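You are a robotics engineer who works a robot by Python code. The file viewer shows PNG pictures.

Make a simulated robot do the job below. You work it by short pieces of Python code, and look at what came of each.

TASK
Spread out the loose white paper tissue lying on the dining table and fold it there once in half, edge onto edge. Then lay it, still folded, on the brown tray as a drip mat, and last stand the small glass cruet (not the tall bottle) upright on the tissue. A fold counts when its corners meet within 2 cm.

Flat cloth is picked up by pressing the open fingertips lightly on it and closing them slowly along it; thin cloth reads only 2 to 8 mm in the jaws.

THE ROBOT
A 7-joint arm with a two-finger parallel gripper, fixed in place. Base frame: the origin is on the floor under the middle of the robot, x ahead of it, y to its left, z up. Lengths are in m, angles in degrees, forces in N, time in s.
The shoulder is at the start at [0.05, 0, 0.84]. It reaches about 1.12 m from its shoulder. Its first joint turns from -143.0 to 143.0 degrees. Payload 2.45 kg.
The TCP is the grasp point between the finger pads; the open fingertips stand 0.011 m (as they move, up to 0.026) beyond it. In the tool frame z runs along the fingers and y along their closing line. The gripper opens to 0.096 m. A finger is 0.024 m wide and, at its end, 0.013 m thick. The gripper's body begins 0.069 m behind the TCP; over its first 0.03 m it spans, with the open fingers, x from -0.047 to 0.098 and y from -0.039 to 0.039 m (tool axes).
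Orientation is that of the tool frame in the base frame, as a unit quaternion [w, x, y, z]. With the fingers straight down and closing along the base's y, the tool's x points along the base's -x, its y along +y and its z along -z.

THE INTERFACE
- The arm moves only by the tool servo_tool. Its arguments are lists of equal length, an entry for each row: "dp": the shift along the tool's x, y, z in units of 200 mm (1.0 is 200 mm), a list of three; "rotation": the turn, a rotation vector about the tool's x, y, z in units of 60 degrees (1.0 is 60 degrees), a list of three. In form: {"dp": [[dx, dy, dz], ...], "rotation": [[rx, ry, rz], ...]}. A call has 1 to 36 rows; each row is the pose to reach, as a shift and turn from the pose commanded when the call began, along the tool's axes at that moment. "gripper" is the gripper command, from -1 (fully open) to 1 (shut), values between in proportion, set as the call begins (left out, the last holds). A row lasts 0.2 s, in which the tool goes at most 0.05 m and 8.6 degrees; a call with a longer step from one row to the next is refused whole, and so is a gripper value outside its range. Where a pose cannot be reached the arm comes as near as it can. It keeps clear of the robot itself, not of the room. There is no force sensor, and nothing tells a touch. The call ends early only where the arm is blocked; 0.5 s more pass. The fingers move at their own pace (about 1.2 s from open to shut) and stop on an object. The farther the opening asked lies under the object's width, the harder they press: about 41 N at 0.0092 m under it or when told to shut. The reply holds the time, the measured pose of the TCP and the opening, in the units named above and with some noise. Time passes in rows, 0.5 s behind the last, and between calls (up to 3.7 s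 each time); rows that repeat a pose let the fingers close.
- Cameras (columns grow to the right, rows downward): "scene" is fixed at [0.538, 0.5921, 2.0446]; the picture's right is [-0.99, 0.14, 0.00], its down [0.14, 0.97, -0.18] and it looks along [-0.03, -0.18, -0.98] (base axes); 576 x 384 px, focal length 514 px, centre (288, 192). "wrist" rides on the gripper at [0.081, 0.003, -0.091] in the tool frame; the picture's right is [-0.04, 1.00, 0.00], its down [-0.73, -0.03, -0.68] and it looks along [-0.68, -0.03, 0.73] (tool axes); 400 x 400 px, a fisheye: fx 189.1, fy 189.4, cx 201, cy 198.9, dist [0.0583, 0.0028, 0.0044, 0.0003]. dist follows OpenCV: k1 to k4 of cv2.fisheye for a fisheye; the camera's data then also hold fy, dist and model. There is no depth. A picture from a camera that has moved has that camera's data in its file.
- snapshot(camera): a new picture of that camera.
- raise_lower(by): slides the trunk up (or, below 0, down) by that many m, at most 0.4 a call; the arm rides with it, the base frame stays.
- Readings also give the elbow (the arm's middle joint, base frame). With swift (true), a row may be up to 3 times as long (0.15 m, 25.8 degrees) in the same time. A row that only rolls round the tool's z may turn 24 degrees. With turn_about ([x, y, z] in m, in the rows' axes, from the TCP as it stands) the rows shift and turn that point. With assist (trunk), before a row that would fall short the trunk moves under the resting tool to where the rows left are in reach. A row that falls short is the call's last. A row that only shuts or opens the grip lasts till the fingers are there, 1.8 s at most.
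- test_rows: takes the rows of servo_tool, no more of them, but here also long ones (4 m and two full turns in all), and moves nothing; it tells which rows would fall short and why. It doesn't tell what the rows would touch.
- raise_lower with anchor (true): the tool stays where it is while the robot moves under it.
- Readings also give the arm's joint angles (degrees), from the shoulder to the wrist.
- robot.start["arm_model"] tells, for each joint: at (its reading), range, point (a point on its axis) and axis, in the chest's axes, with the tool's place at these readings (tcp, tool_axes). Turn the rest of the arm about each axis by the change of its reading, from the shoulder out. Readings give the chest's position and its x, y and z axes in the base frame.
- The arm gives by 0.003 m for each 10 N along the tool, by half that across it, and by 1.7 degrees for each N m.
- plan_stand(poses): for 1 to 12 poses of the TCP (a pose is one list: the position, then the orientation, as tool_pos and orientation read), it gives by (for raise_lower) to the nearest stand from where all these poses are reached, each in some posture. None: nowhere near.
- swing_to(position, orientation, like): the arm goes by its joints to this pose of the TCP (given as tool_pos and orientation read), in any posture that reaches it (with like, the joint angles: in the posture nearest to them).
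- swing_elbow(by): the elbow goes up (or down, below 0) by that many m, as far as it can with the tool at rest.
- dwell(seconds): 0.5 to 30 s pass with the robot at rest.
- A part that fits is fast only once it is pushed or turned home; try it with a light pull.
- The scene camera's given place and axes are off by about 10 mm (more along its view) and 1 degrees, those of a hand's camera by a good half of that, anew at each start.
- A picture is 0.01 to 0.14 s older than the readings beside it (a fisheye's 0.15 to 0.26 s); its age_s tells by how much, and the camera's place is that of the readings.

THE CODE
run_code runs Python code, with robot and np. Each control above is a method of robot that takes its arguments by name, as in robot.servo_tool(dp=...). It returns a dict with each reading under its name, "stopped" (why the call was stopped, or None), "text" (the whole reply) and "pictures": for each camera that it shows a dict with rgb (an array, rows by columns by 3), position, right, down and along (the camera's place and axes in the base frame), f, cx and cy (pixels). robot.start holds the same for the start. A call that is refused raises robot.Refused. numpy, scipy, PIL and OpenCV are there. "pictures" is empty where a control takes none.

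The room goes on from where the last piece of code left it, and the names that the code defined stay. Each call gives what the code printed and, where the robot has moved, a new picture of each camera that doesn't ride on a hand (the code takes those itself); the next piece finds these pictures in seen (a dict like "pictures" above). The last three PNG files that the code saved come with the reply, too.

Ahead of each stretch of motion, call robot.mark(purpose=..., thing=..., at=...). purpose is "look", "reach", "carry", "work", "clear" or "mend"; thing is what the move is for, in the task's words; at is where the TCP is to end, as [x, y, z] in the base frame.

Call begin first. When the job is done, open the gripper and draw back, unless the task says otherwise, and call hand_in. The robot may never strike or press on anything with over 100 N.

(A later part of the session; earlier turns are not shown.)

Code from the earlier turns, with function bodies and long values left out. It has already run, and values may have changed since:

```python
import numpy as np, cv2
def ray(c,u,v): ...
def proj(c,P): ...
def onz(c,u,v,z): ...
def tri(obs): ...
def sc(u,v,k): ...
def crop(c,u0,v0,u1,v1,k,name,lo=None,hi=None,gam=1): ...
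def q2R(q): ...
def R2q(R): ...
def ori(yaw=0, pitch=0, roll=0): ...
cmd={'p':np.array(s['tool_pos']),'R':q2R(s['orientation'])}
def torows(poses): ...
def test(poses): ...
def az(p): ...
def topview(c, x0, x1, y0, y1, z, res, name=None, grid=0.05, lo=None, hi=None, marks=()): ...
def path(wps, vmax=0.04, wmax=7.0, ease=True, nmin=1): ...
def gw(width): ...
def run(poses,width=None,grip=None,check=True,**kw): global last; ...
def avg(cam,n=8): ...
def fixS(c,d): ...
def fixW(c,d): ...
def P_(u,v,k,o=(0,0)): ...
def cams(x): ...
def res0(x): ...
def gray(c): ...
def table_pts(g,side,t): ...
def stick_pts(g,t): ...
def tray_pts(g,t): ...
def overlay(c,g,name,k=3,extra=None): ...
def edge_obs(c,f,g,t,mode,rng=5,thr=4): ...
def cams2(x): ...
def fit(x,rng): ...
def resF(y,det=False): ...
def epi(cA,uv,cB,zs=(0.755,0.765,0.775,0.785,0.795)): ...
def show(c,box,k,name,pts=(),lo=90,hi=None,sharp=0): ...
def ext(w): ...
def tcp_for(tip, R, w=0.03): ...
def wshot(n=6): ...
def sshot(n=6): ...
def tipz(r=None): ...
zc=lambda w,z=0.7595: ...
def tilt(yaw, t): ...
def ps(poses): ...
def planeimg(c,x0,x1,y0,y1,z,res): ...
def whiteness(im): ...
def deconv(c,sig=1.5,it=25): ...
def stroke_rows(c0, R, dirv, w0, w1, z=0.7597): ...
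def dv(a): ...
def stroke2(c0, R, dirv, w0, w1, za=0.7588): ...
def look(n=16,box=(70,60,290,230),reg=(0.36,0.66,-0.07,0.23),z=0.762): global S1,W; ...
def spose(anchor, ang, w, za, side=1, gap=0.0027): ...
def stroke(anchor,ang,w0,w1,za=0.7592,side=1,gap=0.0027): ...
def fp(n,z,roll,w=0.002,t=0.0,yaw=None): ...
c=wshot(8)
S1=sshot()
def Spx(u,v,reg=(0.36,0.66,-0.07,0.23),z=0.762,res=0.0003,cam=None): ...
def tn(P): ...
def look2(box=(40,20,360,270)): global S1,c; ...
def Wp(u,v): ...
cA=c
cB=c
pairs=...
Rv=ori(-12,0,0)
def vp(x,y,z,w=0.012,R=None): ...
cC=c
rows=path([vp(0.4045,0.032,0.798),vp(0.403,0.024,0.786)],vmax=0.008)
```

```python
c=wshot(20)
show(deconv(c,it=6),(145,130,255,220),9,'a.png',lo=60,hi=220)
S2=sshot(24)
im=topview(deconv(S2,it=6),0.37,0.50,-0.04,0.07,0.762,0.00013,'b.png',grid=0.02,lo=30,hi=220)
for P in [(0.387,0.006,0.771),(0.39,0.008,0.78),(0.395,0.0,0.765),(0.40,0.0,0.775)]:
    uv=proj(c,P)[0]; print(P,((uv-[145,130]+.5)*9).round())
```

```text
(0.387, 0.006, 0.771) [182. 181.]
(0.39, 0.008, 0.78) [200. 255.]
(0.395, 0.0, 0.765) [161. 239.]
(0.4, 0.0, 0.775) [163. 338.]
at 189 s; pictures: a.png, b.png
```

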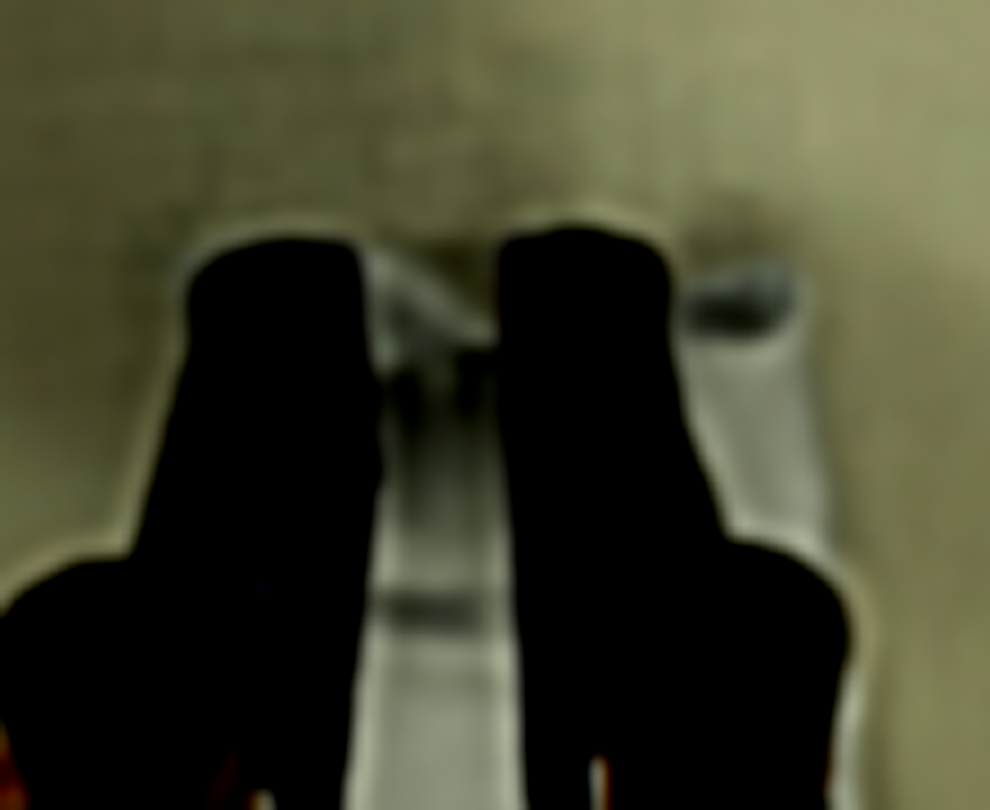

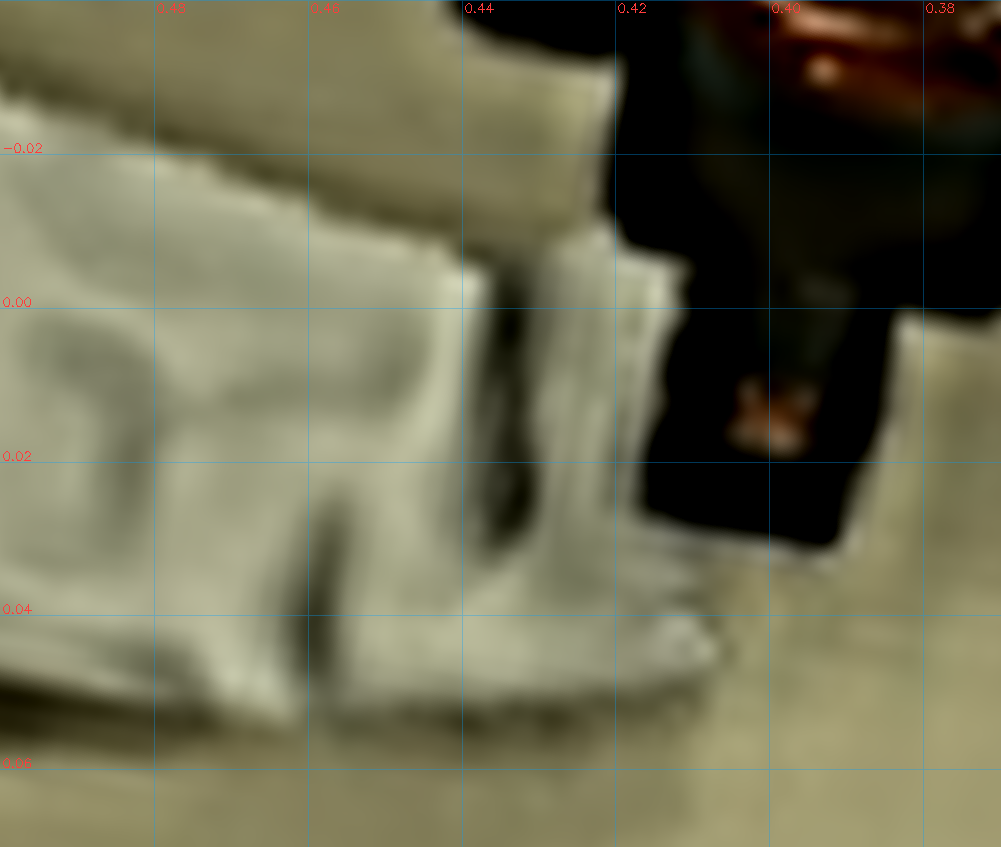

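```python
rows=path([vp(0.4025,0.021,0.775),vp(0.402,0.020,0.7640)],vmax=0.007)
run(rows,width=0.012)
print('tipz',tipz())
look2(); cE=c
show(deconv(c,it=6),(145,130,255,220),9,'c.png',lo=60,hi=220)
```

```text
t 190.2 rows 5 pos [0.4013, 0.0215, 0.7881] err mm [-0.7  1.5 -1.7] ang [-0.11  0.01  0.07] w 0.0115 stopped None j [-3.0, 6.6, -5.2, 34.8, 25.8, 7.5, -5.6]
tipz [[0.4118 0.0133 0.7623]
 [0.3884 0.0183 0.7623]
 [0.4142 0.0246 0.7623]
 [0.3907 0.0296 0.7623]]
at 190 s; pictures: scene, a.png, b.png, c.png
```

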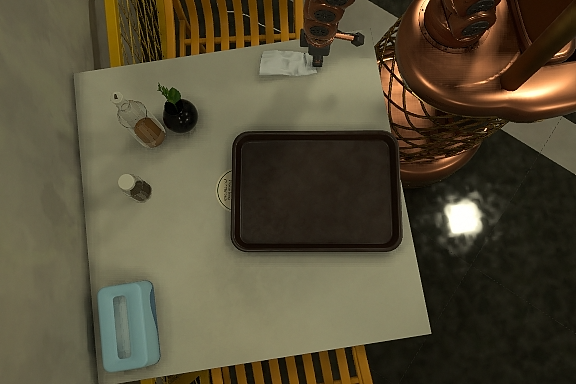

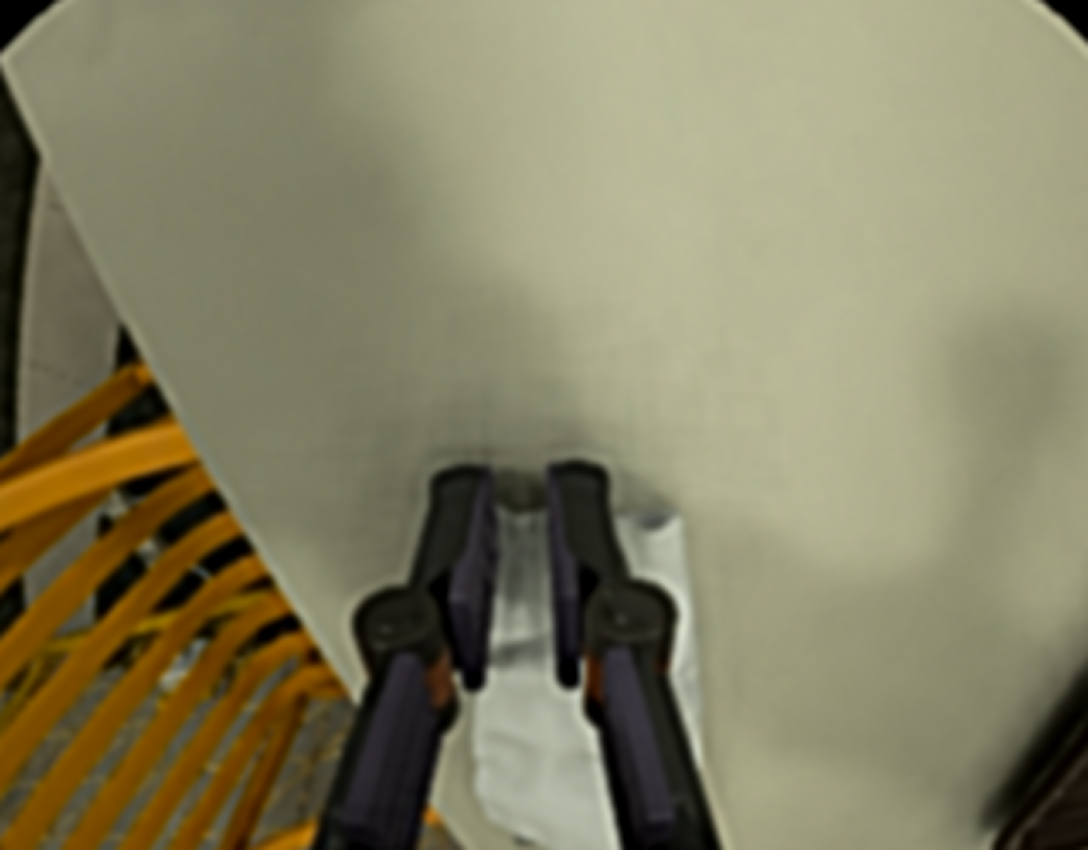

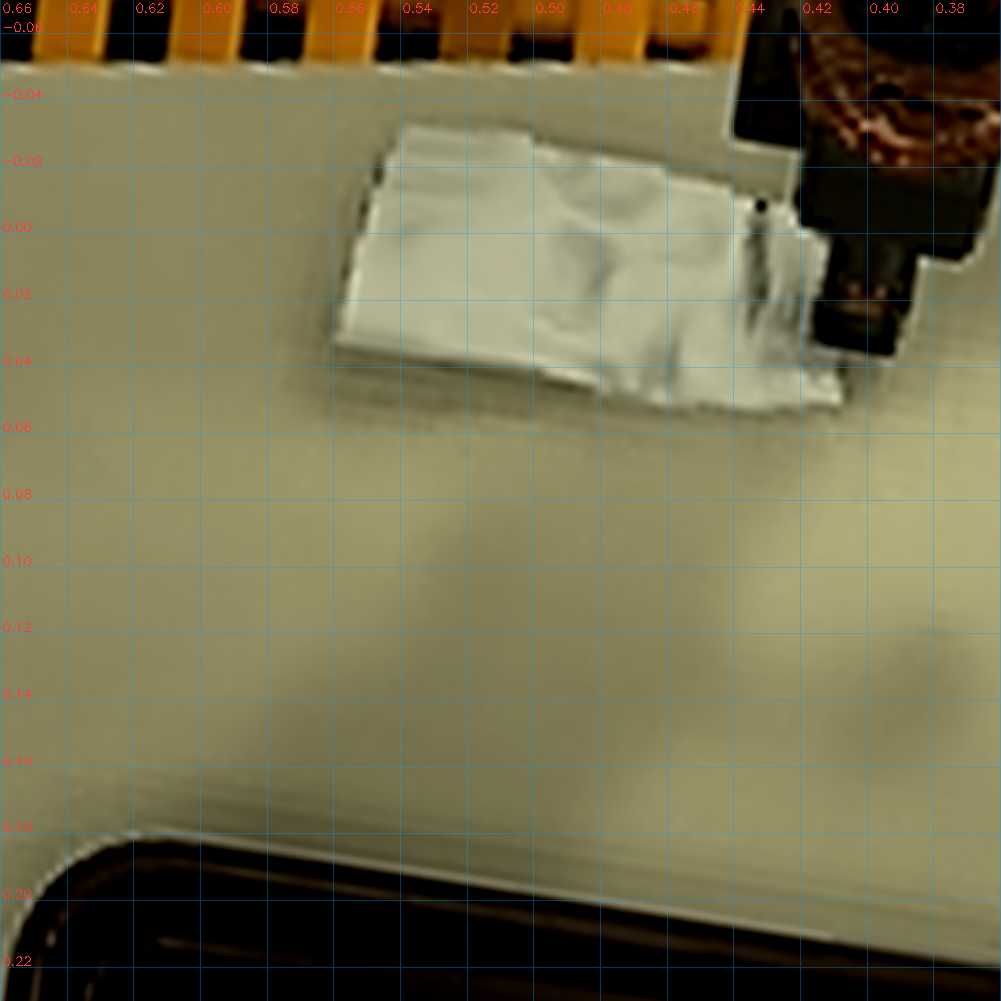

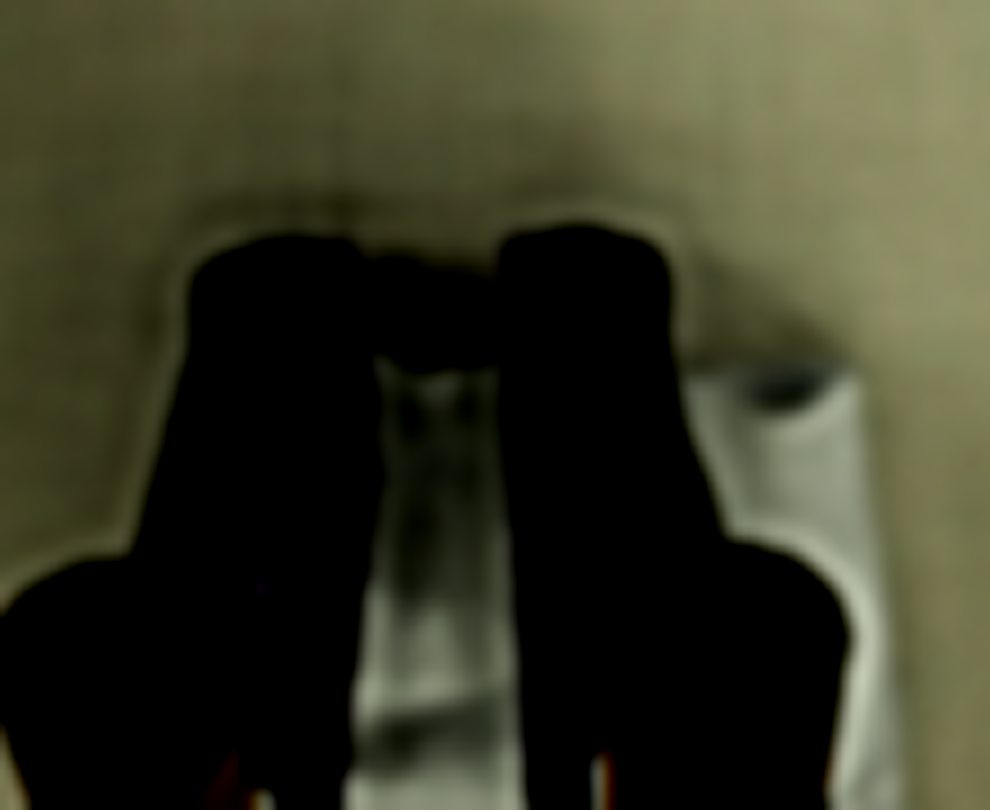

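```python
an=np.array([0.402,0.020])-dv(78)[:2]*0.0125
print(an)
run([spose(an,78,0.012,0.7622,1,0.003)],width=0.012)
rows=stroke(an,78,0.012,0.040,za=0.7622,side=1,gap=0.003)
rows+= [spose(an,78,0.040,0.7620,1,0.0012),spose(an,78,0.040,0.7615,1,0.0)]
run(rows,width=0.040)
print('tipz',tipz())
look2(); cF=c
```

```text
[0.3994011  0.00777315]
t 190.9 rows 1 pos [0.4007, 0.0187, 0.7869] err mm [-0.9  0.5 -1.9] ang [-0.07  0.08  0.17] w 0.0115 stopped None j [0.2, 6.5, -2.3, 35.1, 23.6, 7.0, -8.9]
t 192.0 rows 4 pos [0.4053, 0.0341, 0.7861] err mm [ 0.4  0.4 -0.8] ang [-0.02 -0.23  0.18] w 0.0393 stopped None j [-5.0, 6.8, -5.4, 34.6, 26.7, 7.6, -4.2]
tipz [[0.4131 0.0124 0.7607]
 [0.3896 0.0173 0.7606]
 [0.4212 0.0509 0.7607]
 [0.3977 0.0558 0.7606]]
at 192 s; pictures: scene, a.png, b.png
```

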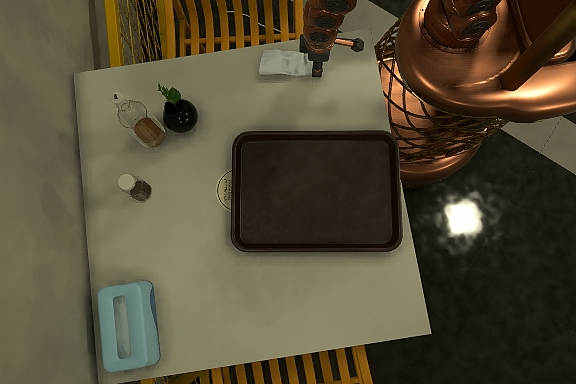

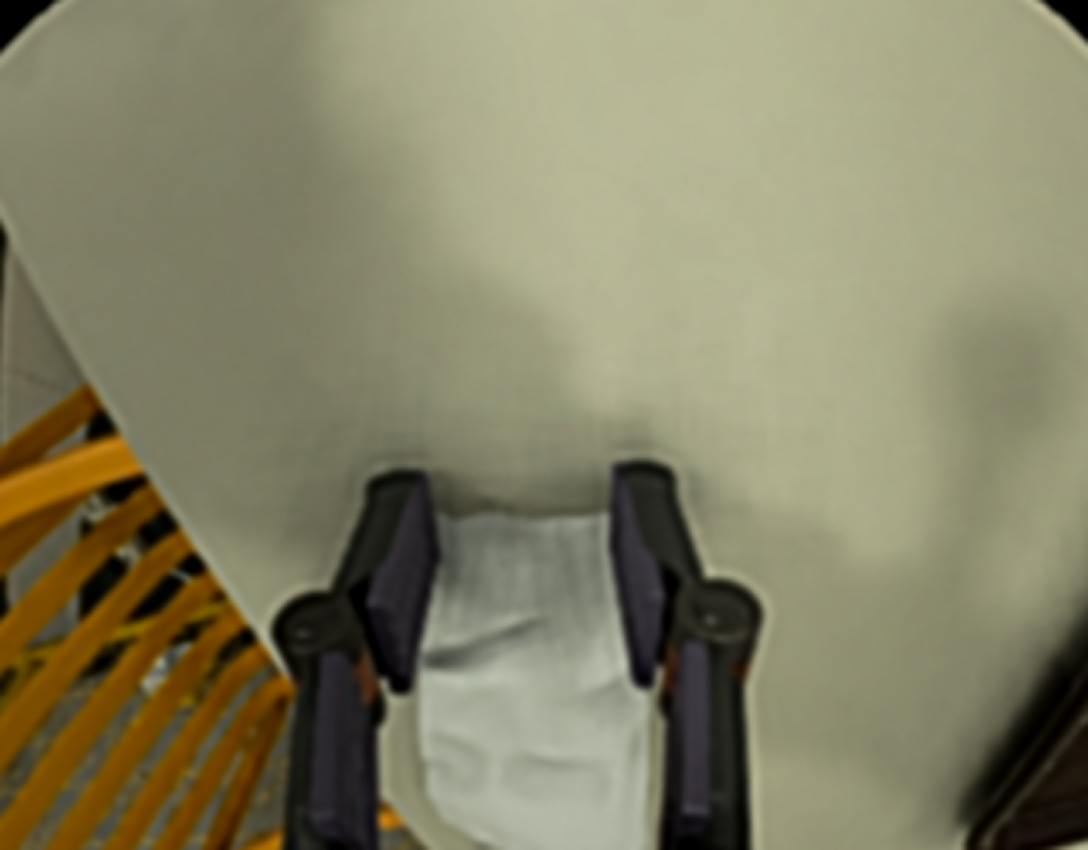

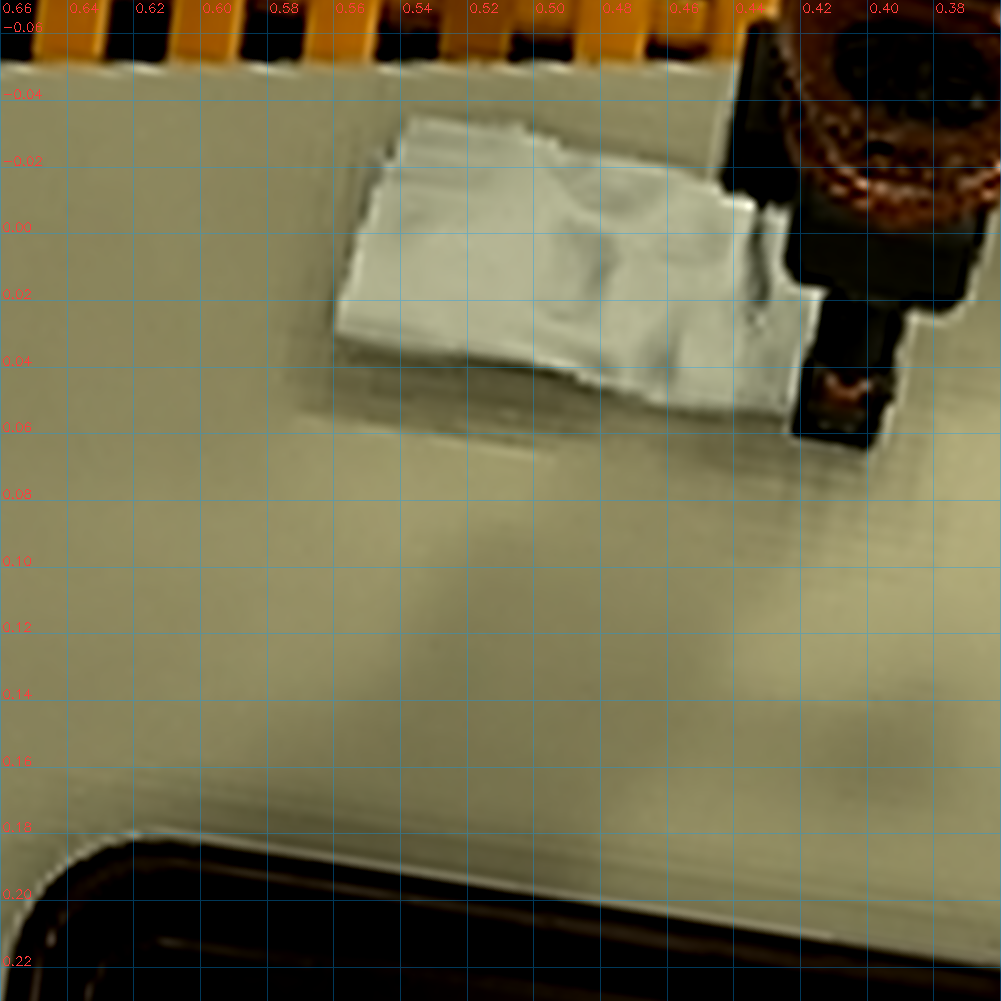

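```python
p0,R_=cmd['p'].copy(),cmd['R']
rows=[(p0+[0,0,d],R_) for d in (0.002,0.006,0.012,0.02,0.03,0.04)]+[(p0+[0.004,0,0.05],R_),(p0+[0.012,-0.002,0.055],R_)]
run(rows,width=0.040)
look2(); cG=c
```

```text
t 194.0 rows 8 pos [0.4161, 0.0333, 0.8411] err mm [-0.8  1.6 -0.8] ang [0.13 0.1  0.18] w 0.0393 stopped None j [-3.0, 4.9, -7.8, 32.9, 26.2, 12.1, -2.8]
at 194 s; pictures: scene, a.png, b.png
```

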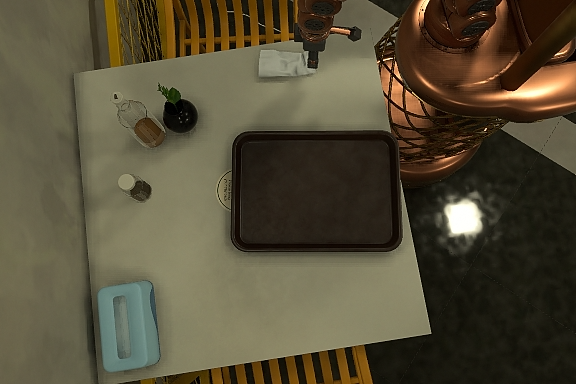

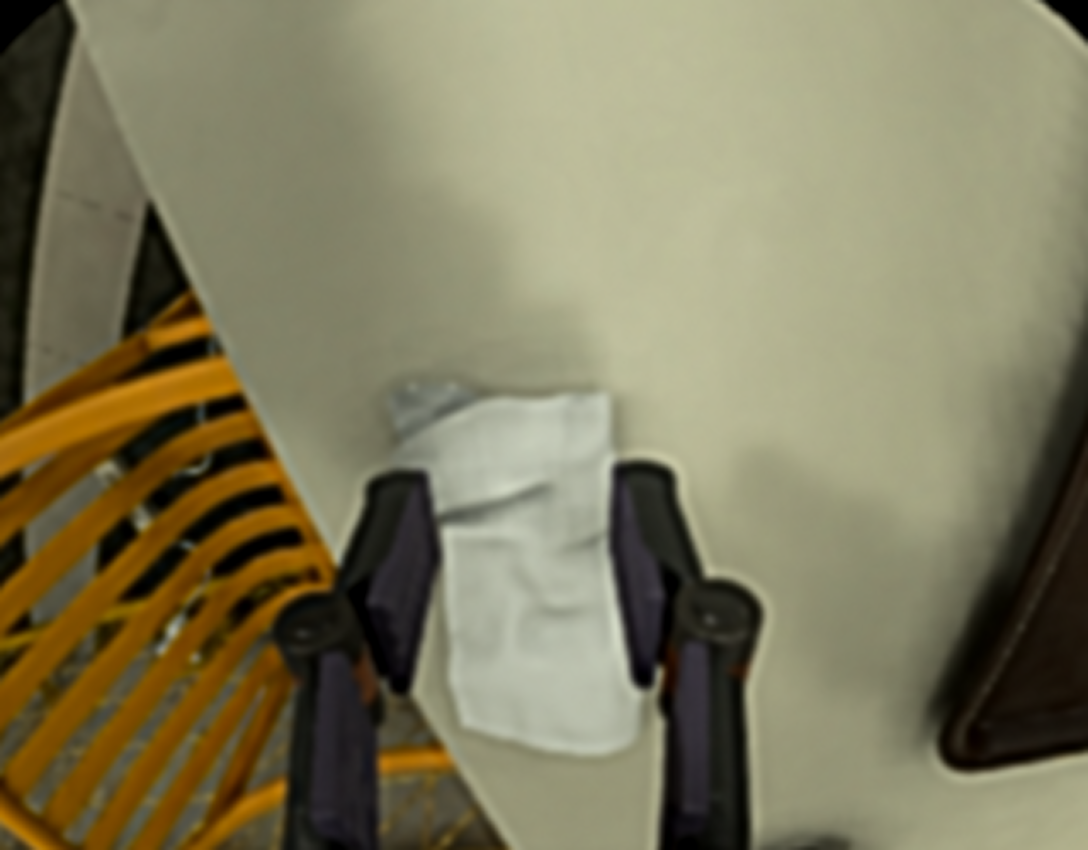

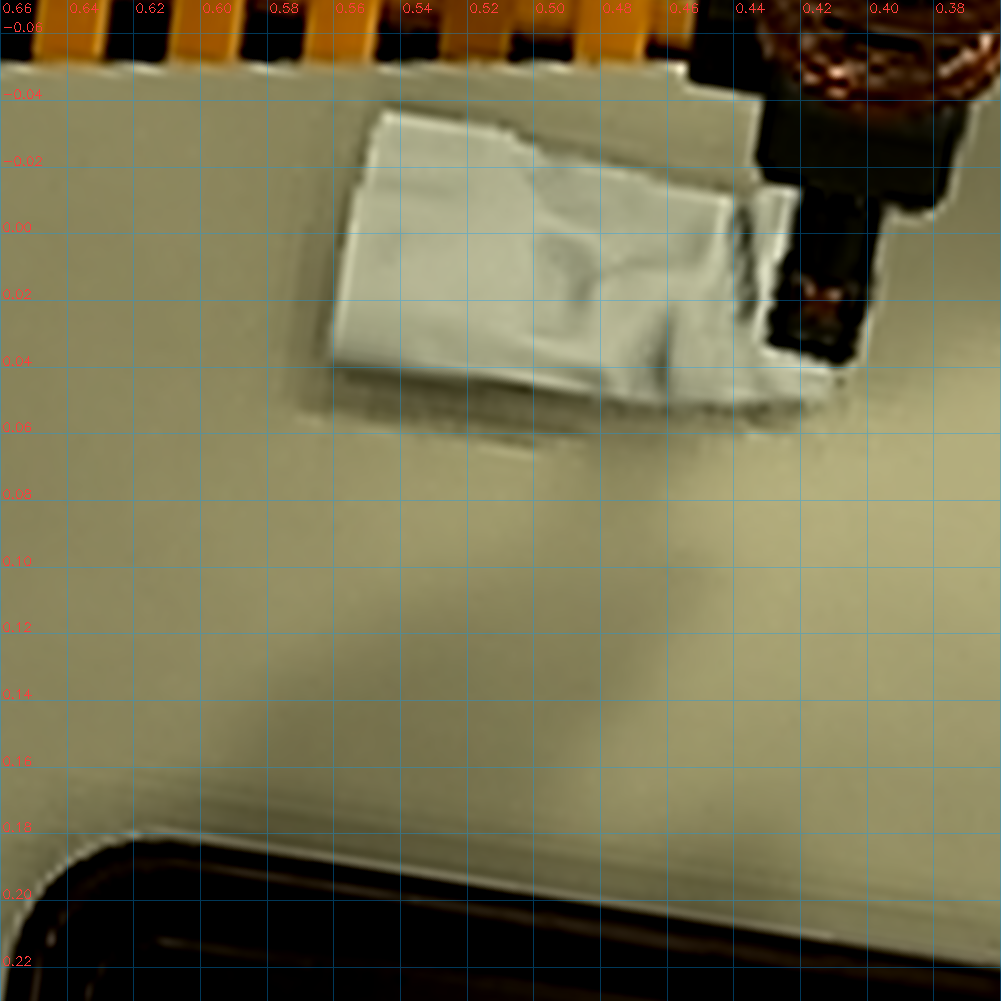

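```python
show(deconv(cG,it=6),(140,115,250,205),9,'c.png',lo=60,hi=220)
Rv=ori(-9,0,0)
robot.mark(purpose="reach",thing="white paper tissue",at=list(map(float,vp(0.485,0.018,0.815,0.04)[0])))
run(path([vp(0.485,0.018,0.815,0.04)],vmax=0.025),width=0.040)
look2(); cH=c
```

```text
t 195.3 rows 4 pos [0.4859, 0.0179, 0.8379] err mm [ 0.9 -0.1 -2.5] ang [ 0.22 -0.13  0.17] w 0.0393 stopped None j [2.3, 7.7, -8.4, 28.9, 23.5, 14.2, -4.3]
at 195 s; pictures: scene, c.png, a.png, b.png
```

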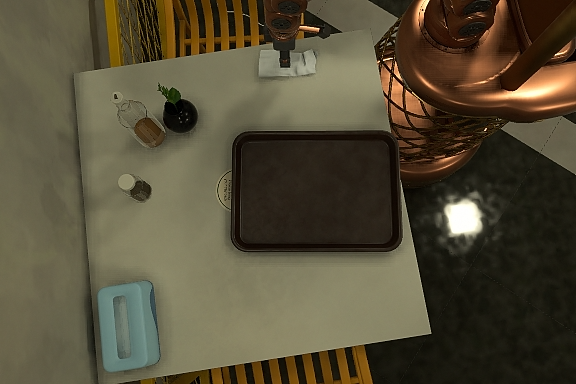

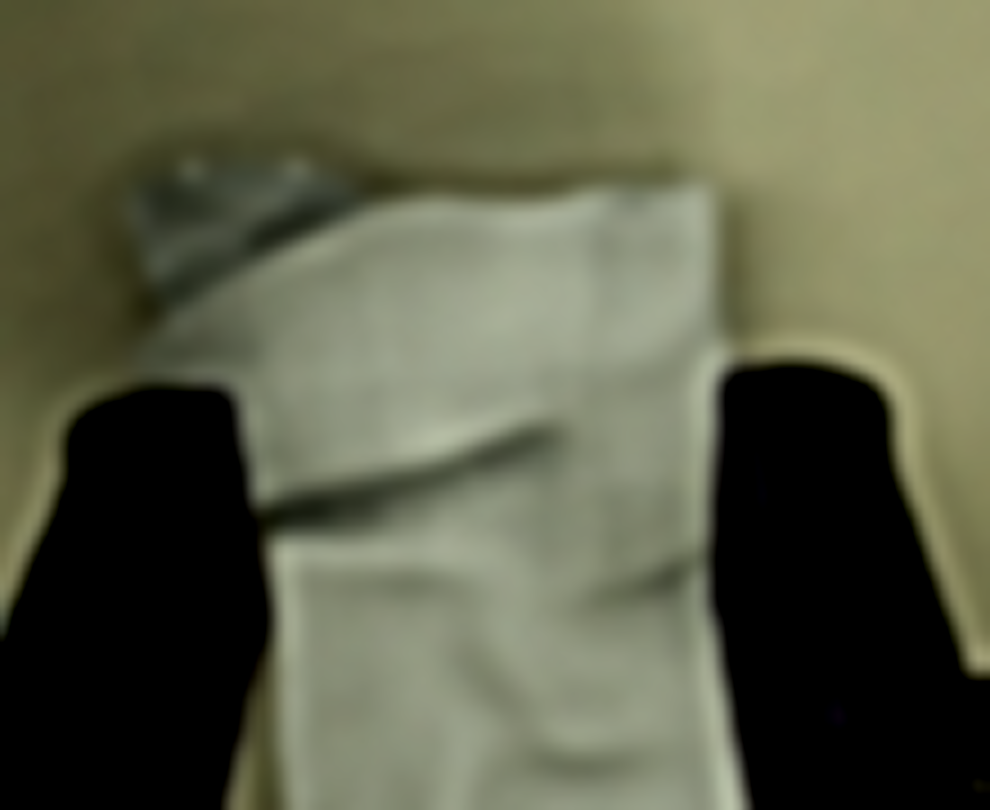

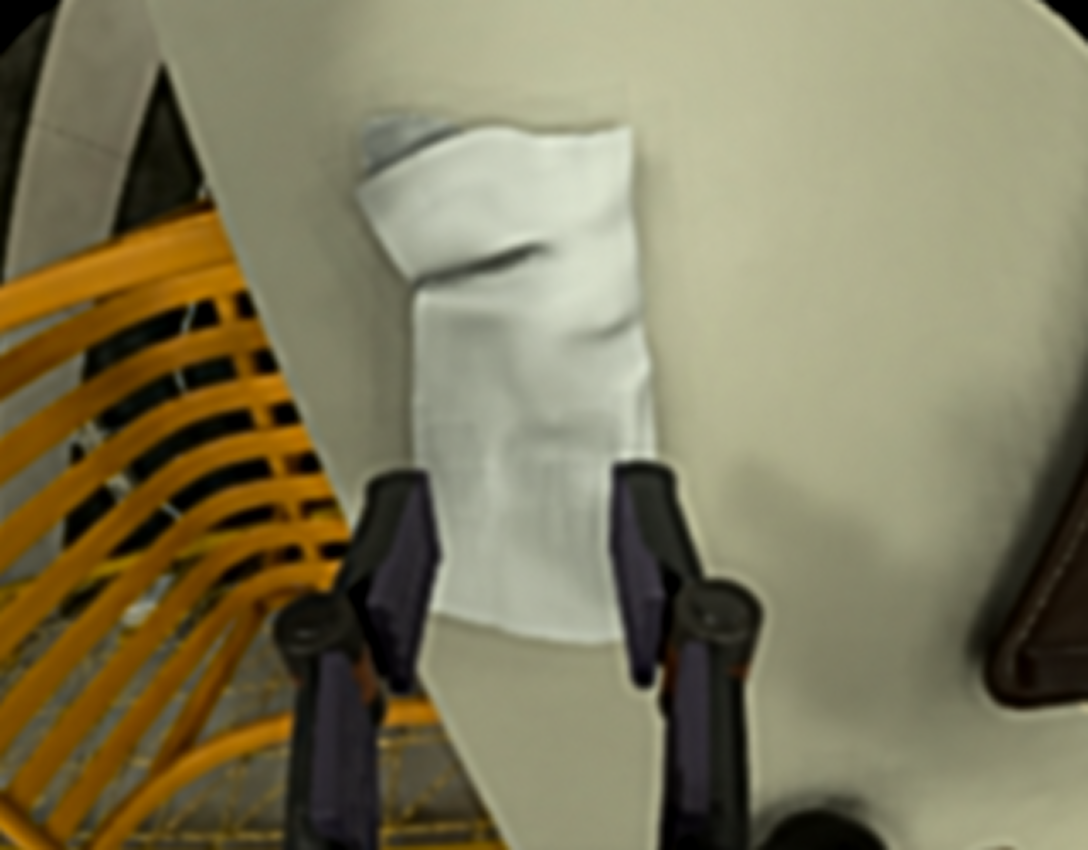

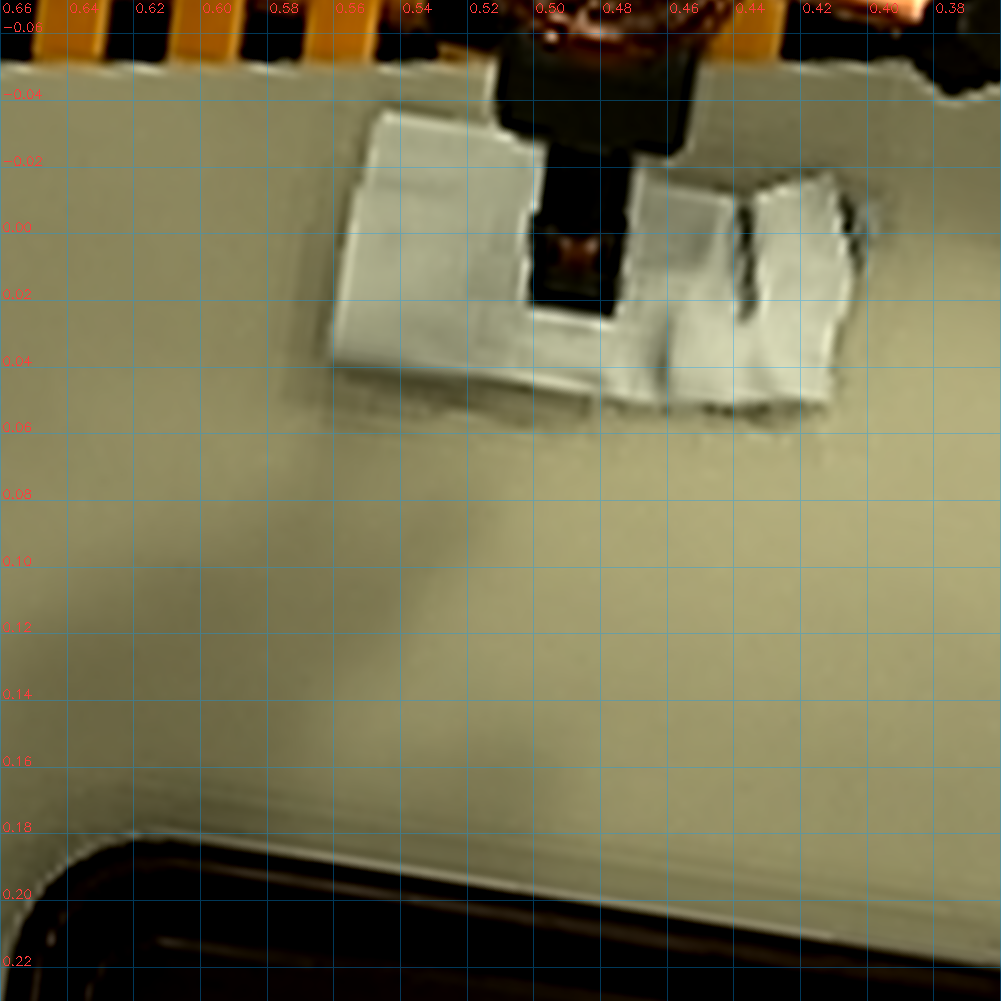

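```python
def Cp(u,v): return P_(u,v,9,(140,115))
obs=dict(D=[(cG,*Cp(135,368)),(cH,*Wp(357,189)),(S1,*Spx(830,173))],
 C=[(cG,*Cp(128,185)),(cH,*Wp(362,120)),(S1,*Spx(882,205))],
 Fn=[(cG,*Cp(712,185)),(cH,*Wp(632,127)),(S1,*Spx(828,403))],
 Pl=[(cG,*Cp(275,538)),(cH,*Wp(416,290)),(S1,*Spx(733,197))],
 A=[(cG,*Wp(463,725)),(S1,*Spx(383,112))],
 Ff=[(cG,*Wp(625,750)),(S1,*Spx(330,360))])
res={}
for k,o in obs.items():
    P,e=tri(o); res[k]=P; print(k,P.round(4),e, '| wrist only', tri(o[:2])[0].round(4))
print('DC',np.linalg.norm(res['D']-res['C']))
show(deconv(cH,it=6),(130,40,250,130),9,'a.png',lo=60,hi=230)
```

```text
D [ 0.4127 -0.006   0.7815] [0.0015, 0.001, 0.0025] | wrist only [ 0.4129 -0.0055  0.7791]
C [ 0.3969 -0.0026  0.7707] [0.0013, 0.0011, 0.0016] | wrist only [ 0.3977 -0.0032  0.766 ]
Fn [0.4121 0.0567 0.7724] [0.0014, 0.0007, 0.0013] | wrist only [0.4127 0.0575 0.7681]
Pl [ 0.4405 -0.001   0.7761] [0.0018, 0.0012, 0.003] | wrist only [ 0.4406 -0.      0.7743]
A [ 0.5451 -0.0316  0.7675] [0.0018, 0.0018] | wrist only [ 0.5451 -0.0316  0.7675]
Ff [0.5617 0.0405 0.7779] [0.0042, 0.0042] | wrist only [0.5617 0.0405 0.7779]
DC 0.019453434950894057
at 195 s; pictures: a.png
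```

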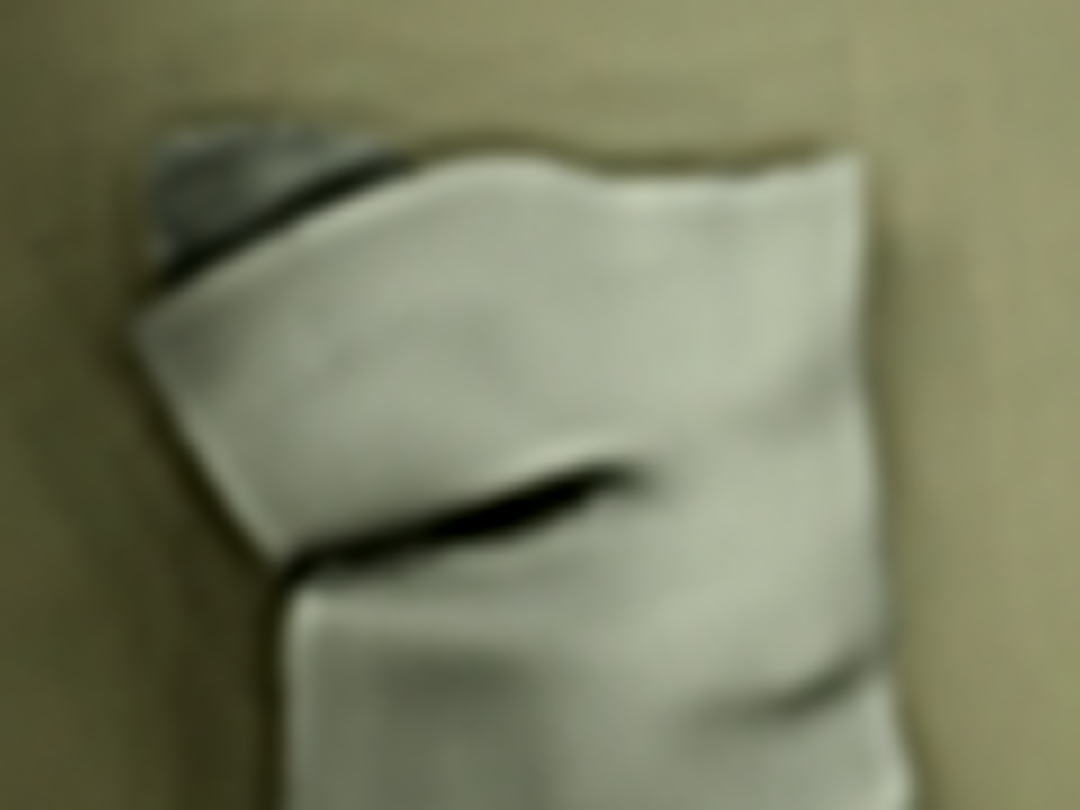

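```python
Rt=ori(83,0,0); w=0.048
robot.mark(purpose="work",thing="white paper tissue",at=list(map(float,vp(0.517,0.044,0.7625,w,Rt)[0])))
rows=path([vp(0.512,0.040,0.808,w,ori(70,0,0)),vp(0.517,0.044,0.795,w,Rt)],vmax=0.02,wmax=8)
print(test(rows)['text'])
run(rows,width=w)
look2(); cI=c
```

```text
every row is in reach
t 198.6 rows 15 pos [0.5162, 0.0439, 0.8191] err mm [-0.8 -0.1 -0.4] ang [-0.08  0.09 -0.06] w 0.0474 stopped None j [-7.8, 10.0, 3.7, 27.1, -9.7, 13.9, -71.5]
at 199 s; pictures: scene, a.png, b.png
```

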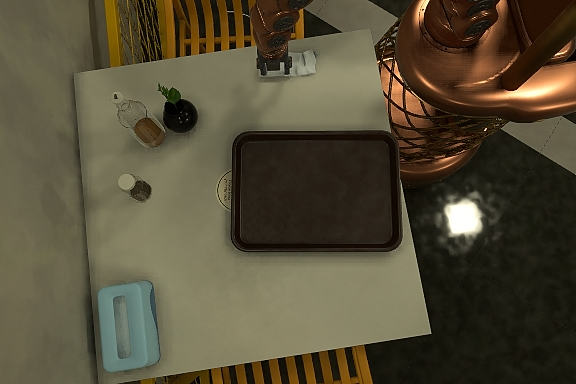

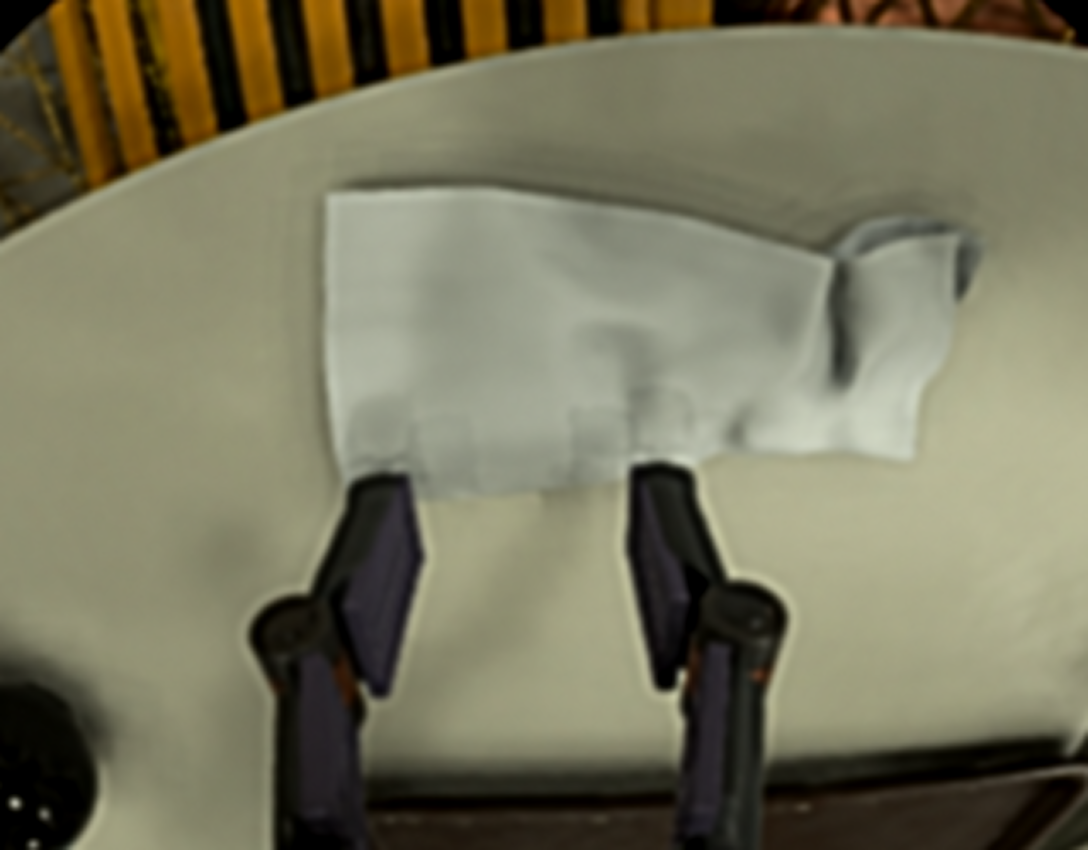

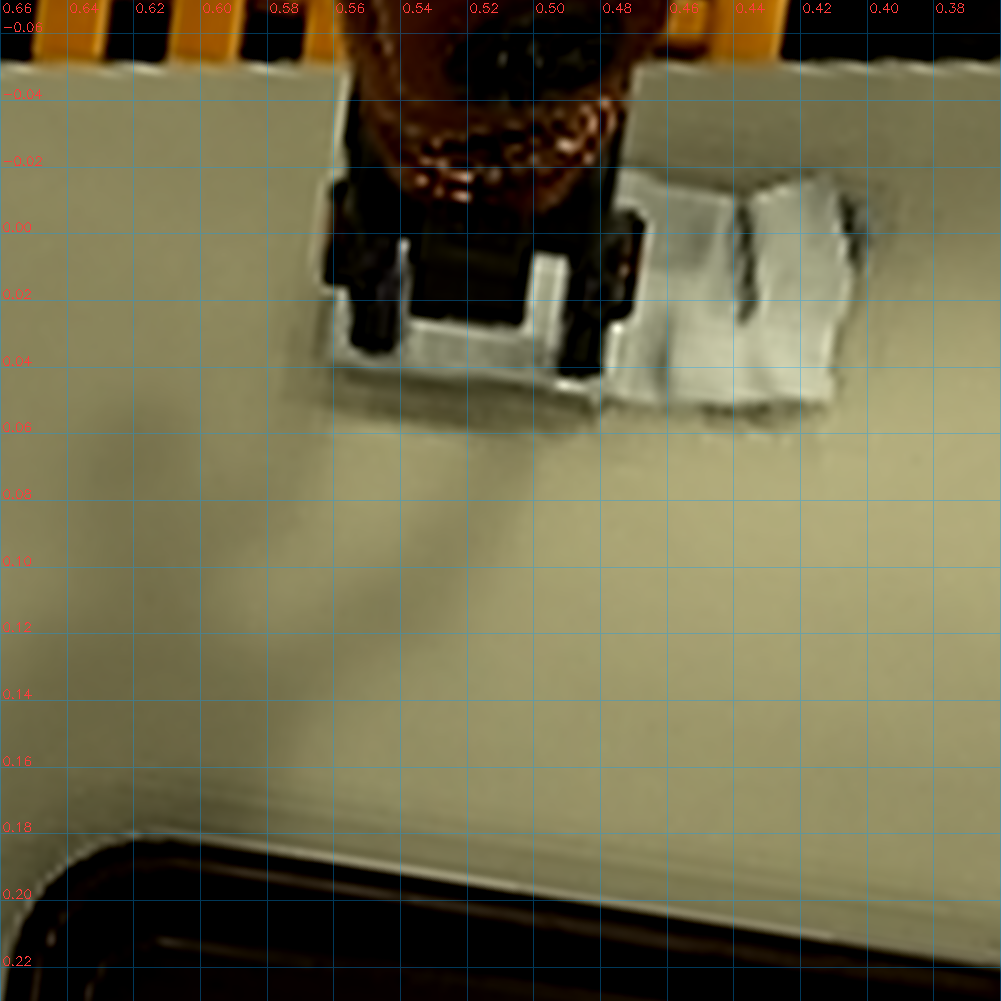

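```python
obs['D'].append((cI,*Wp(958,234))); obs['C'].append((cI,*Wp(980,243))); obs['Fn'].append((cI,*Wp(913,459))); obs['Pl'].append((cI,*Wp(832,260))); obs['A'].append((cI,*Wp(327,194)))
for k,o in obs.items():
    P,e=tri(o); res[k]=P; print(k,P.round(4),e)
print('DC',np.linalg.norm(res['D']-res['C']))
show(deconv(cA,it=6),(165,160,235,235),12,'c.png',lo=30,hi=200)
for u,v in [(420,498),(520,495),(620,480),(720,455)]: print([onz(cI,*Wp(u,v),z).round(3) for z in (0.77,0.78)])
rows=path([vp(0.517,0.043,0.775,w,Rt),vp(0.517,0.043,0.7620,w,Rt)],vmax=0.009)
run(rows,width=w)
print(tipz())
look2(); cJ=c
```

```text
D [ 0.4129 -0.0067  0.78  ] [0.0015, 0.0013, 0.0025, 0.0004]
C [ 0.3974 -0.0032  0.7681] [0.0009, 0.0005, 0.0025, 0.0014]
Fn [0.4119 0.0562 0.7717] [0.0013, 0.0012, 0.0013, 0.0013]
Pl [ 0.4407 -0.0009  0.7759] [0.0017, 0.0012, 0.0031, 0.0005]
A [ 0.5449 -0.0305  0.7687] [0.0017, 0.0023, 0.0014]
Ff [0.5617 0.0405 0.7779] [0.0042, 0.0042]
DC 0.01986136193777075
[array([0.545, 0.05 , 0.77 ]), array([0.542, 0.044, 0.78 ])]
[array([0.519, 0.053, 0.77 ]), array([0.517, 0.047, 0.78 ])]
[array([0.492, 0.053, 0.77 ]), array([0.493, 0.047, 0.78 ])]
[array([0.466, 0.049, 0.77 ]), array([0.468, 0.043, 0.78 ])]
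t 199.9 rows 5 pos [0.5172, 0.0432, 0.7849] err mm [ 0.2  0.2 -1.6] ang [-0.08  0.09 -0.22] w 0.0474 stopped None j [-7.4, 11.2, 3.5, 27.6, -10.1, 12.1, -71.1]
[[0.5422 0.0521 0.7603]
 [0.5392 0.0283 0.7603]
 [0.4952 0.0581 0.7603]
 [0.4921 0.0342 0.7604]]
at 200 s; pictures: scene, c.png, a.png, b.png
```

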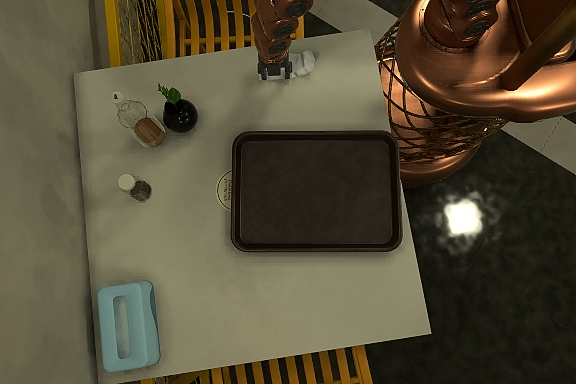

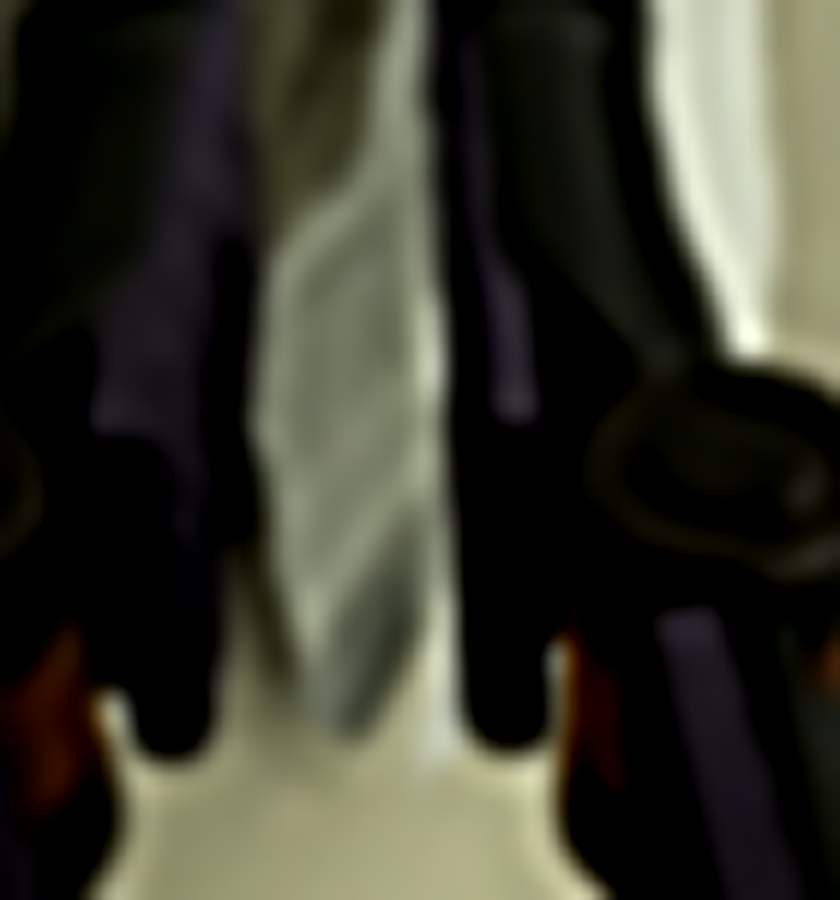

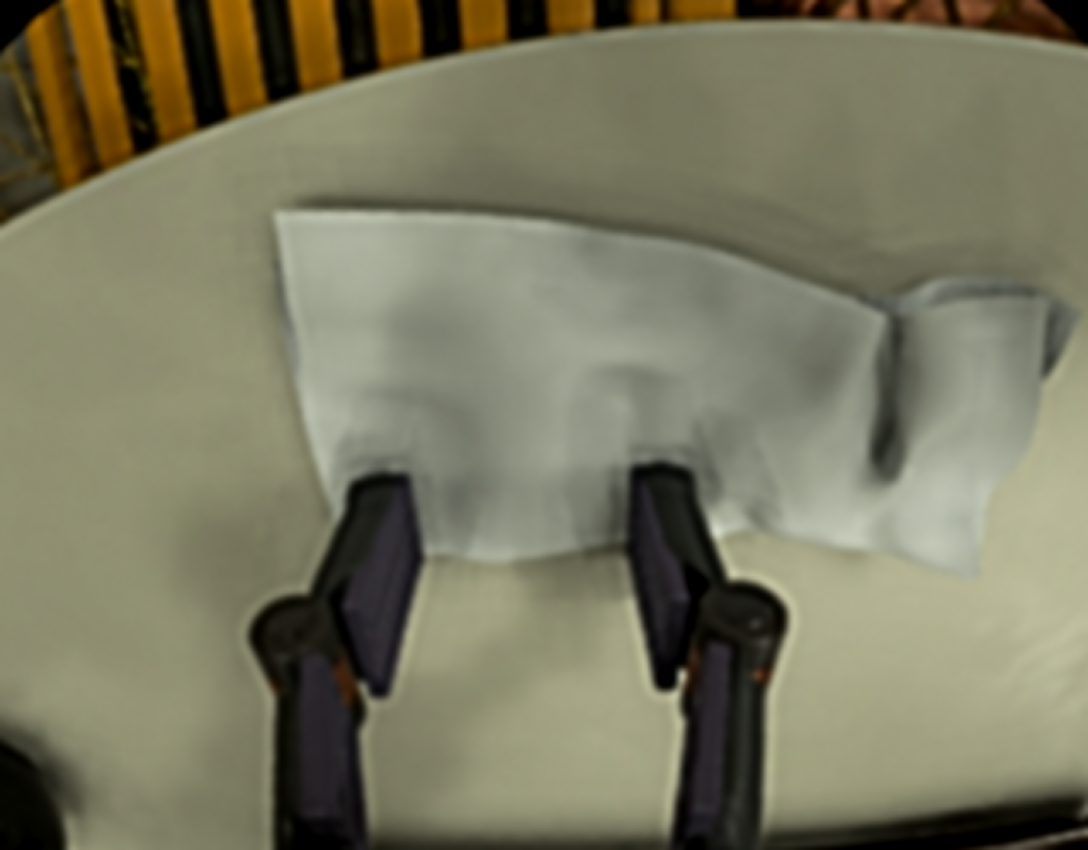

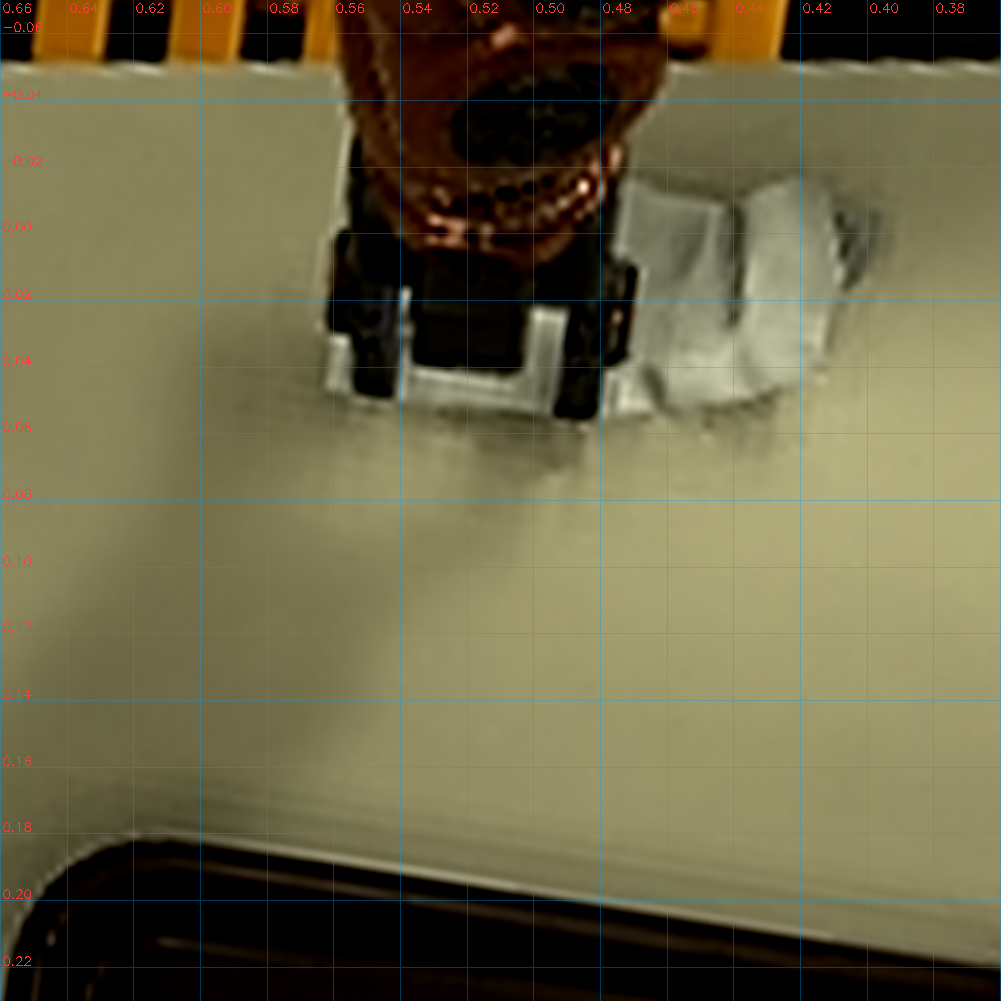

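```python
p0,R_=cmd['p'].copy(),cmd['R']
w=0.022; Rt=ori(81,0,0)
rows=[(p0+[0,0,d],R_) for d in (0.002,0.007,0.015,0.026)]
run(rows,width=0.048)
robot.mark(purpose="reach",thing="white paper tissue",at=list(map(float,vp(0.442,0.008,0.80,w,Rt)[0])))
rows=path([vp(0.50,0.036,0.805,w,Rt),vp(0.442,0.008,0.805,w,Rt)],vmax=0.025)
run(rows,width=w)
look2(); cK=c
```

```text
t 201.3 rows 4 pos [0.5169, 0.0427, 0.8133] err mm [-0.1 -0.3  0.8] ang [-0.17 -0.15 -0.13] w 0.0474 stopped None j [-7.7, 10.2, 3.8, 27.3, -10.1, 13.5, -71.2]
t 202.8 rows 5 pos [0.4422, 0.0096, 0.8306] err mm [ 0.2  1.6 -0.3] ang [0.   0.   0.08] w 0.0215 stopped None j [-2.6, 6.4, 3.5, 31.8, -11.9, 11.4, -70.9]
at 203 s; pictures: scene, a.png, b.png
```

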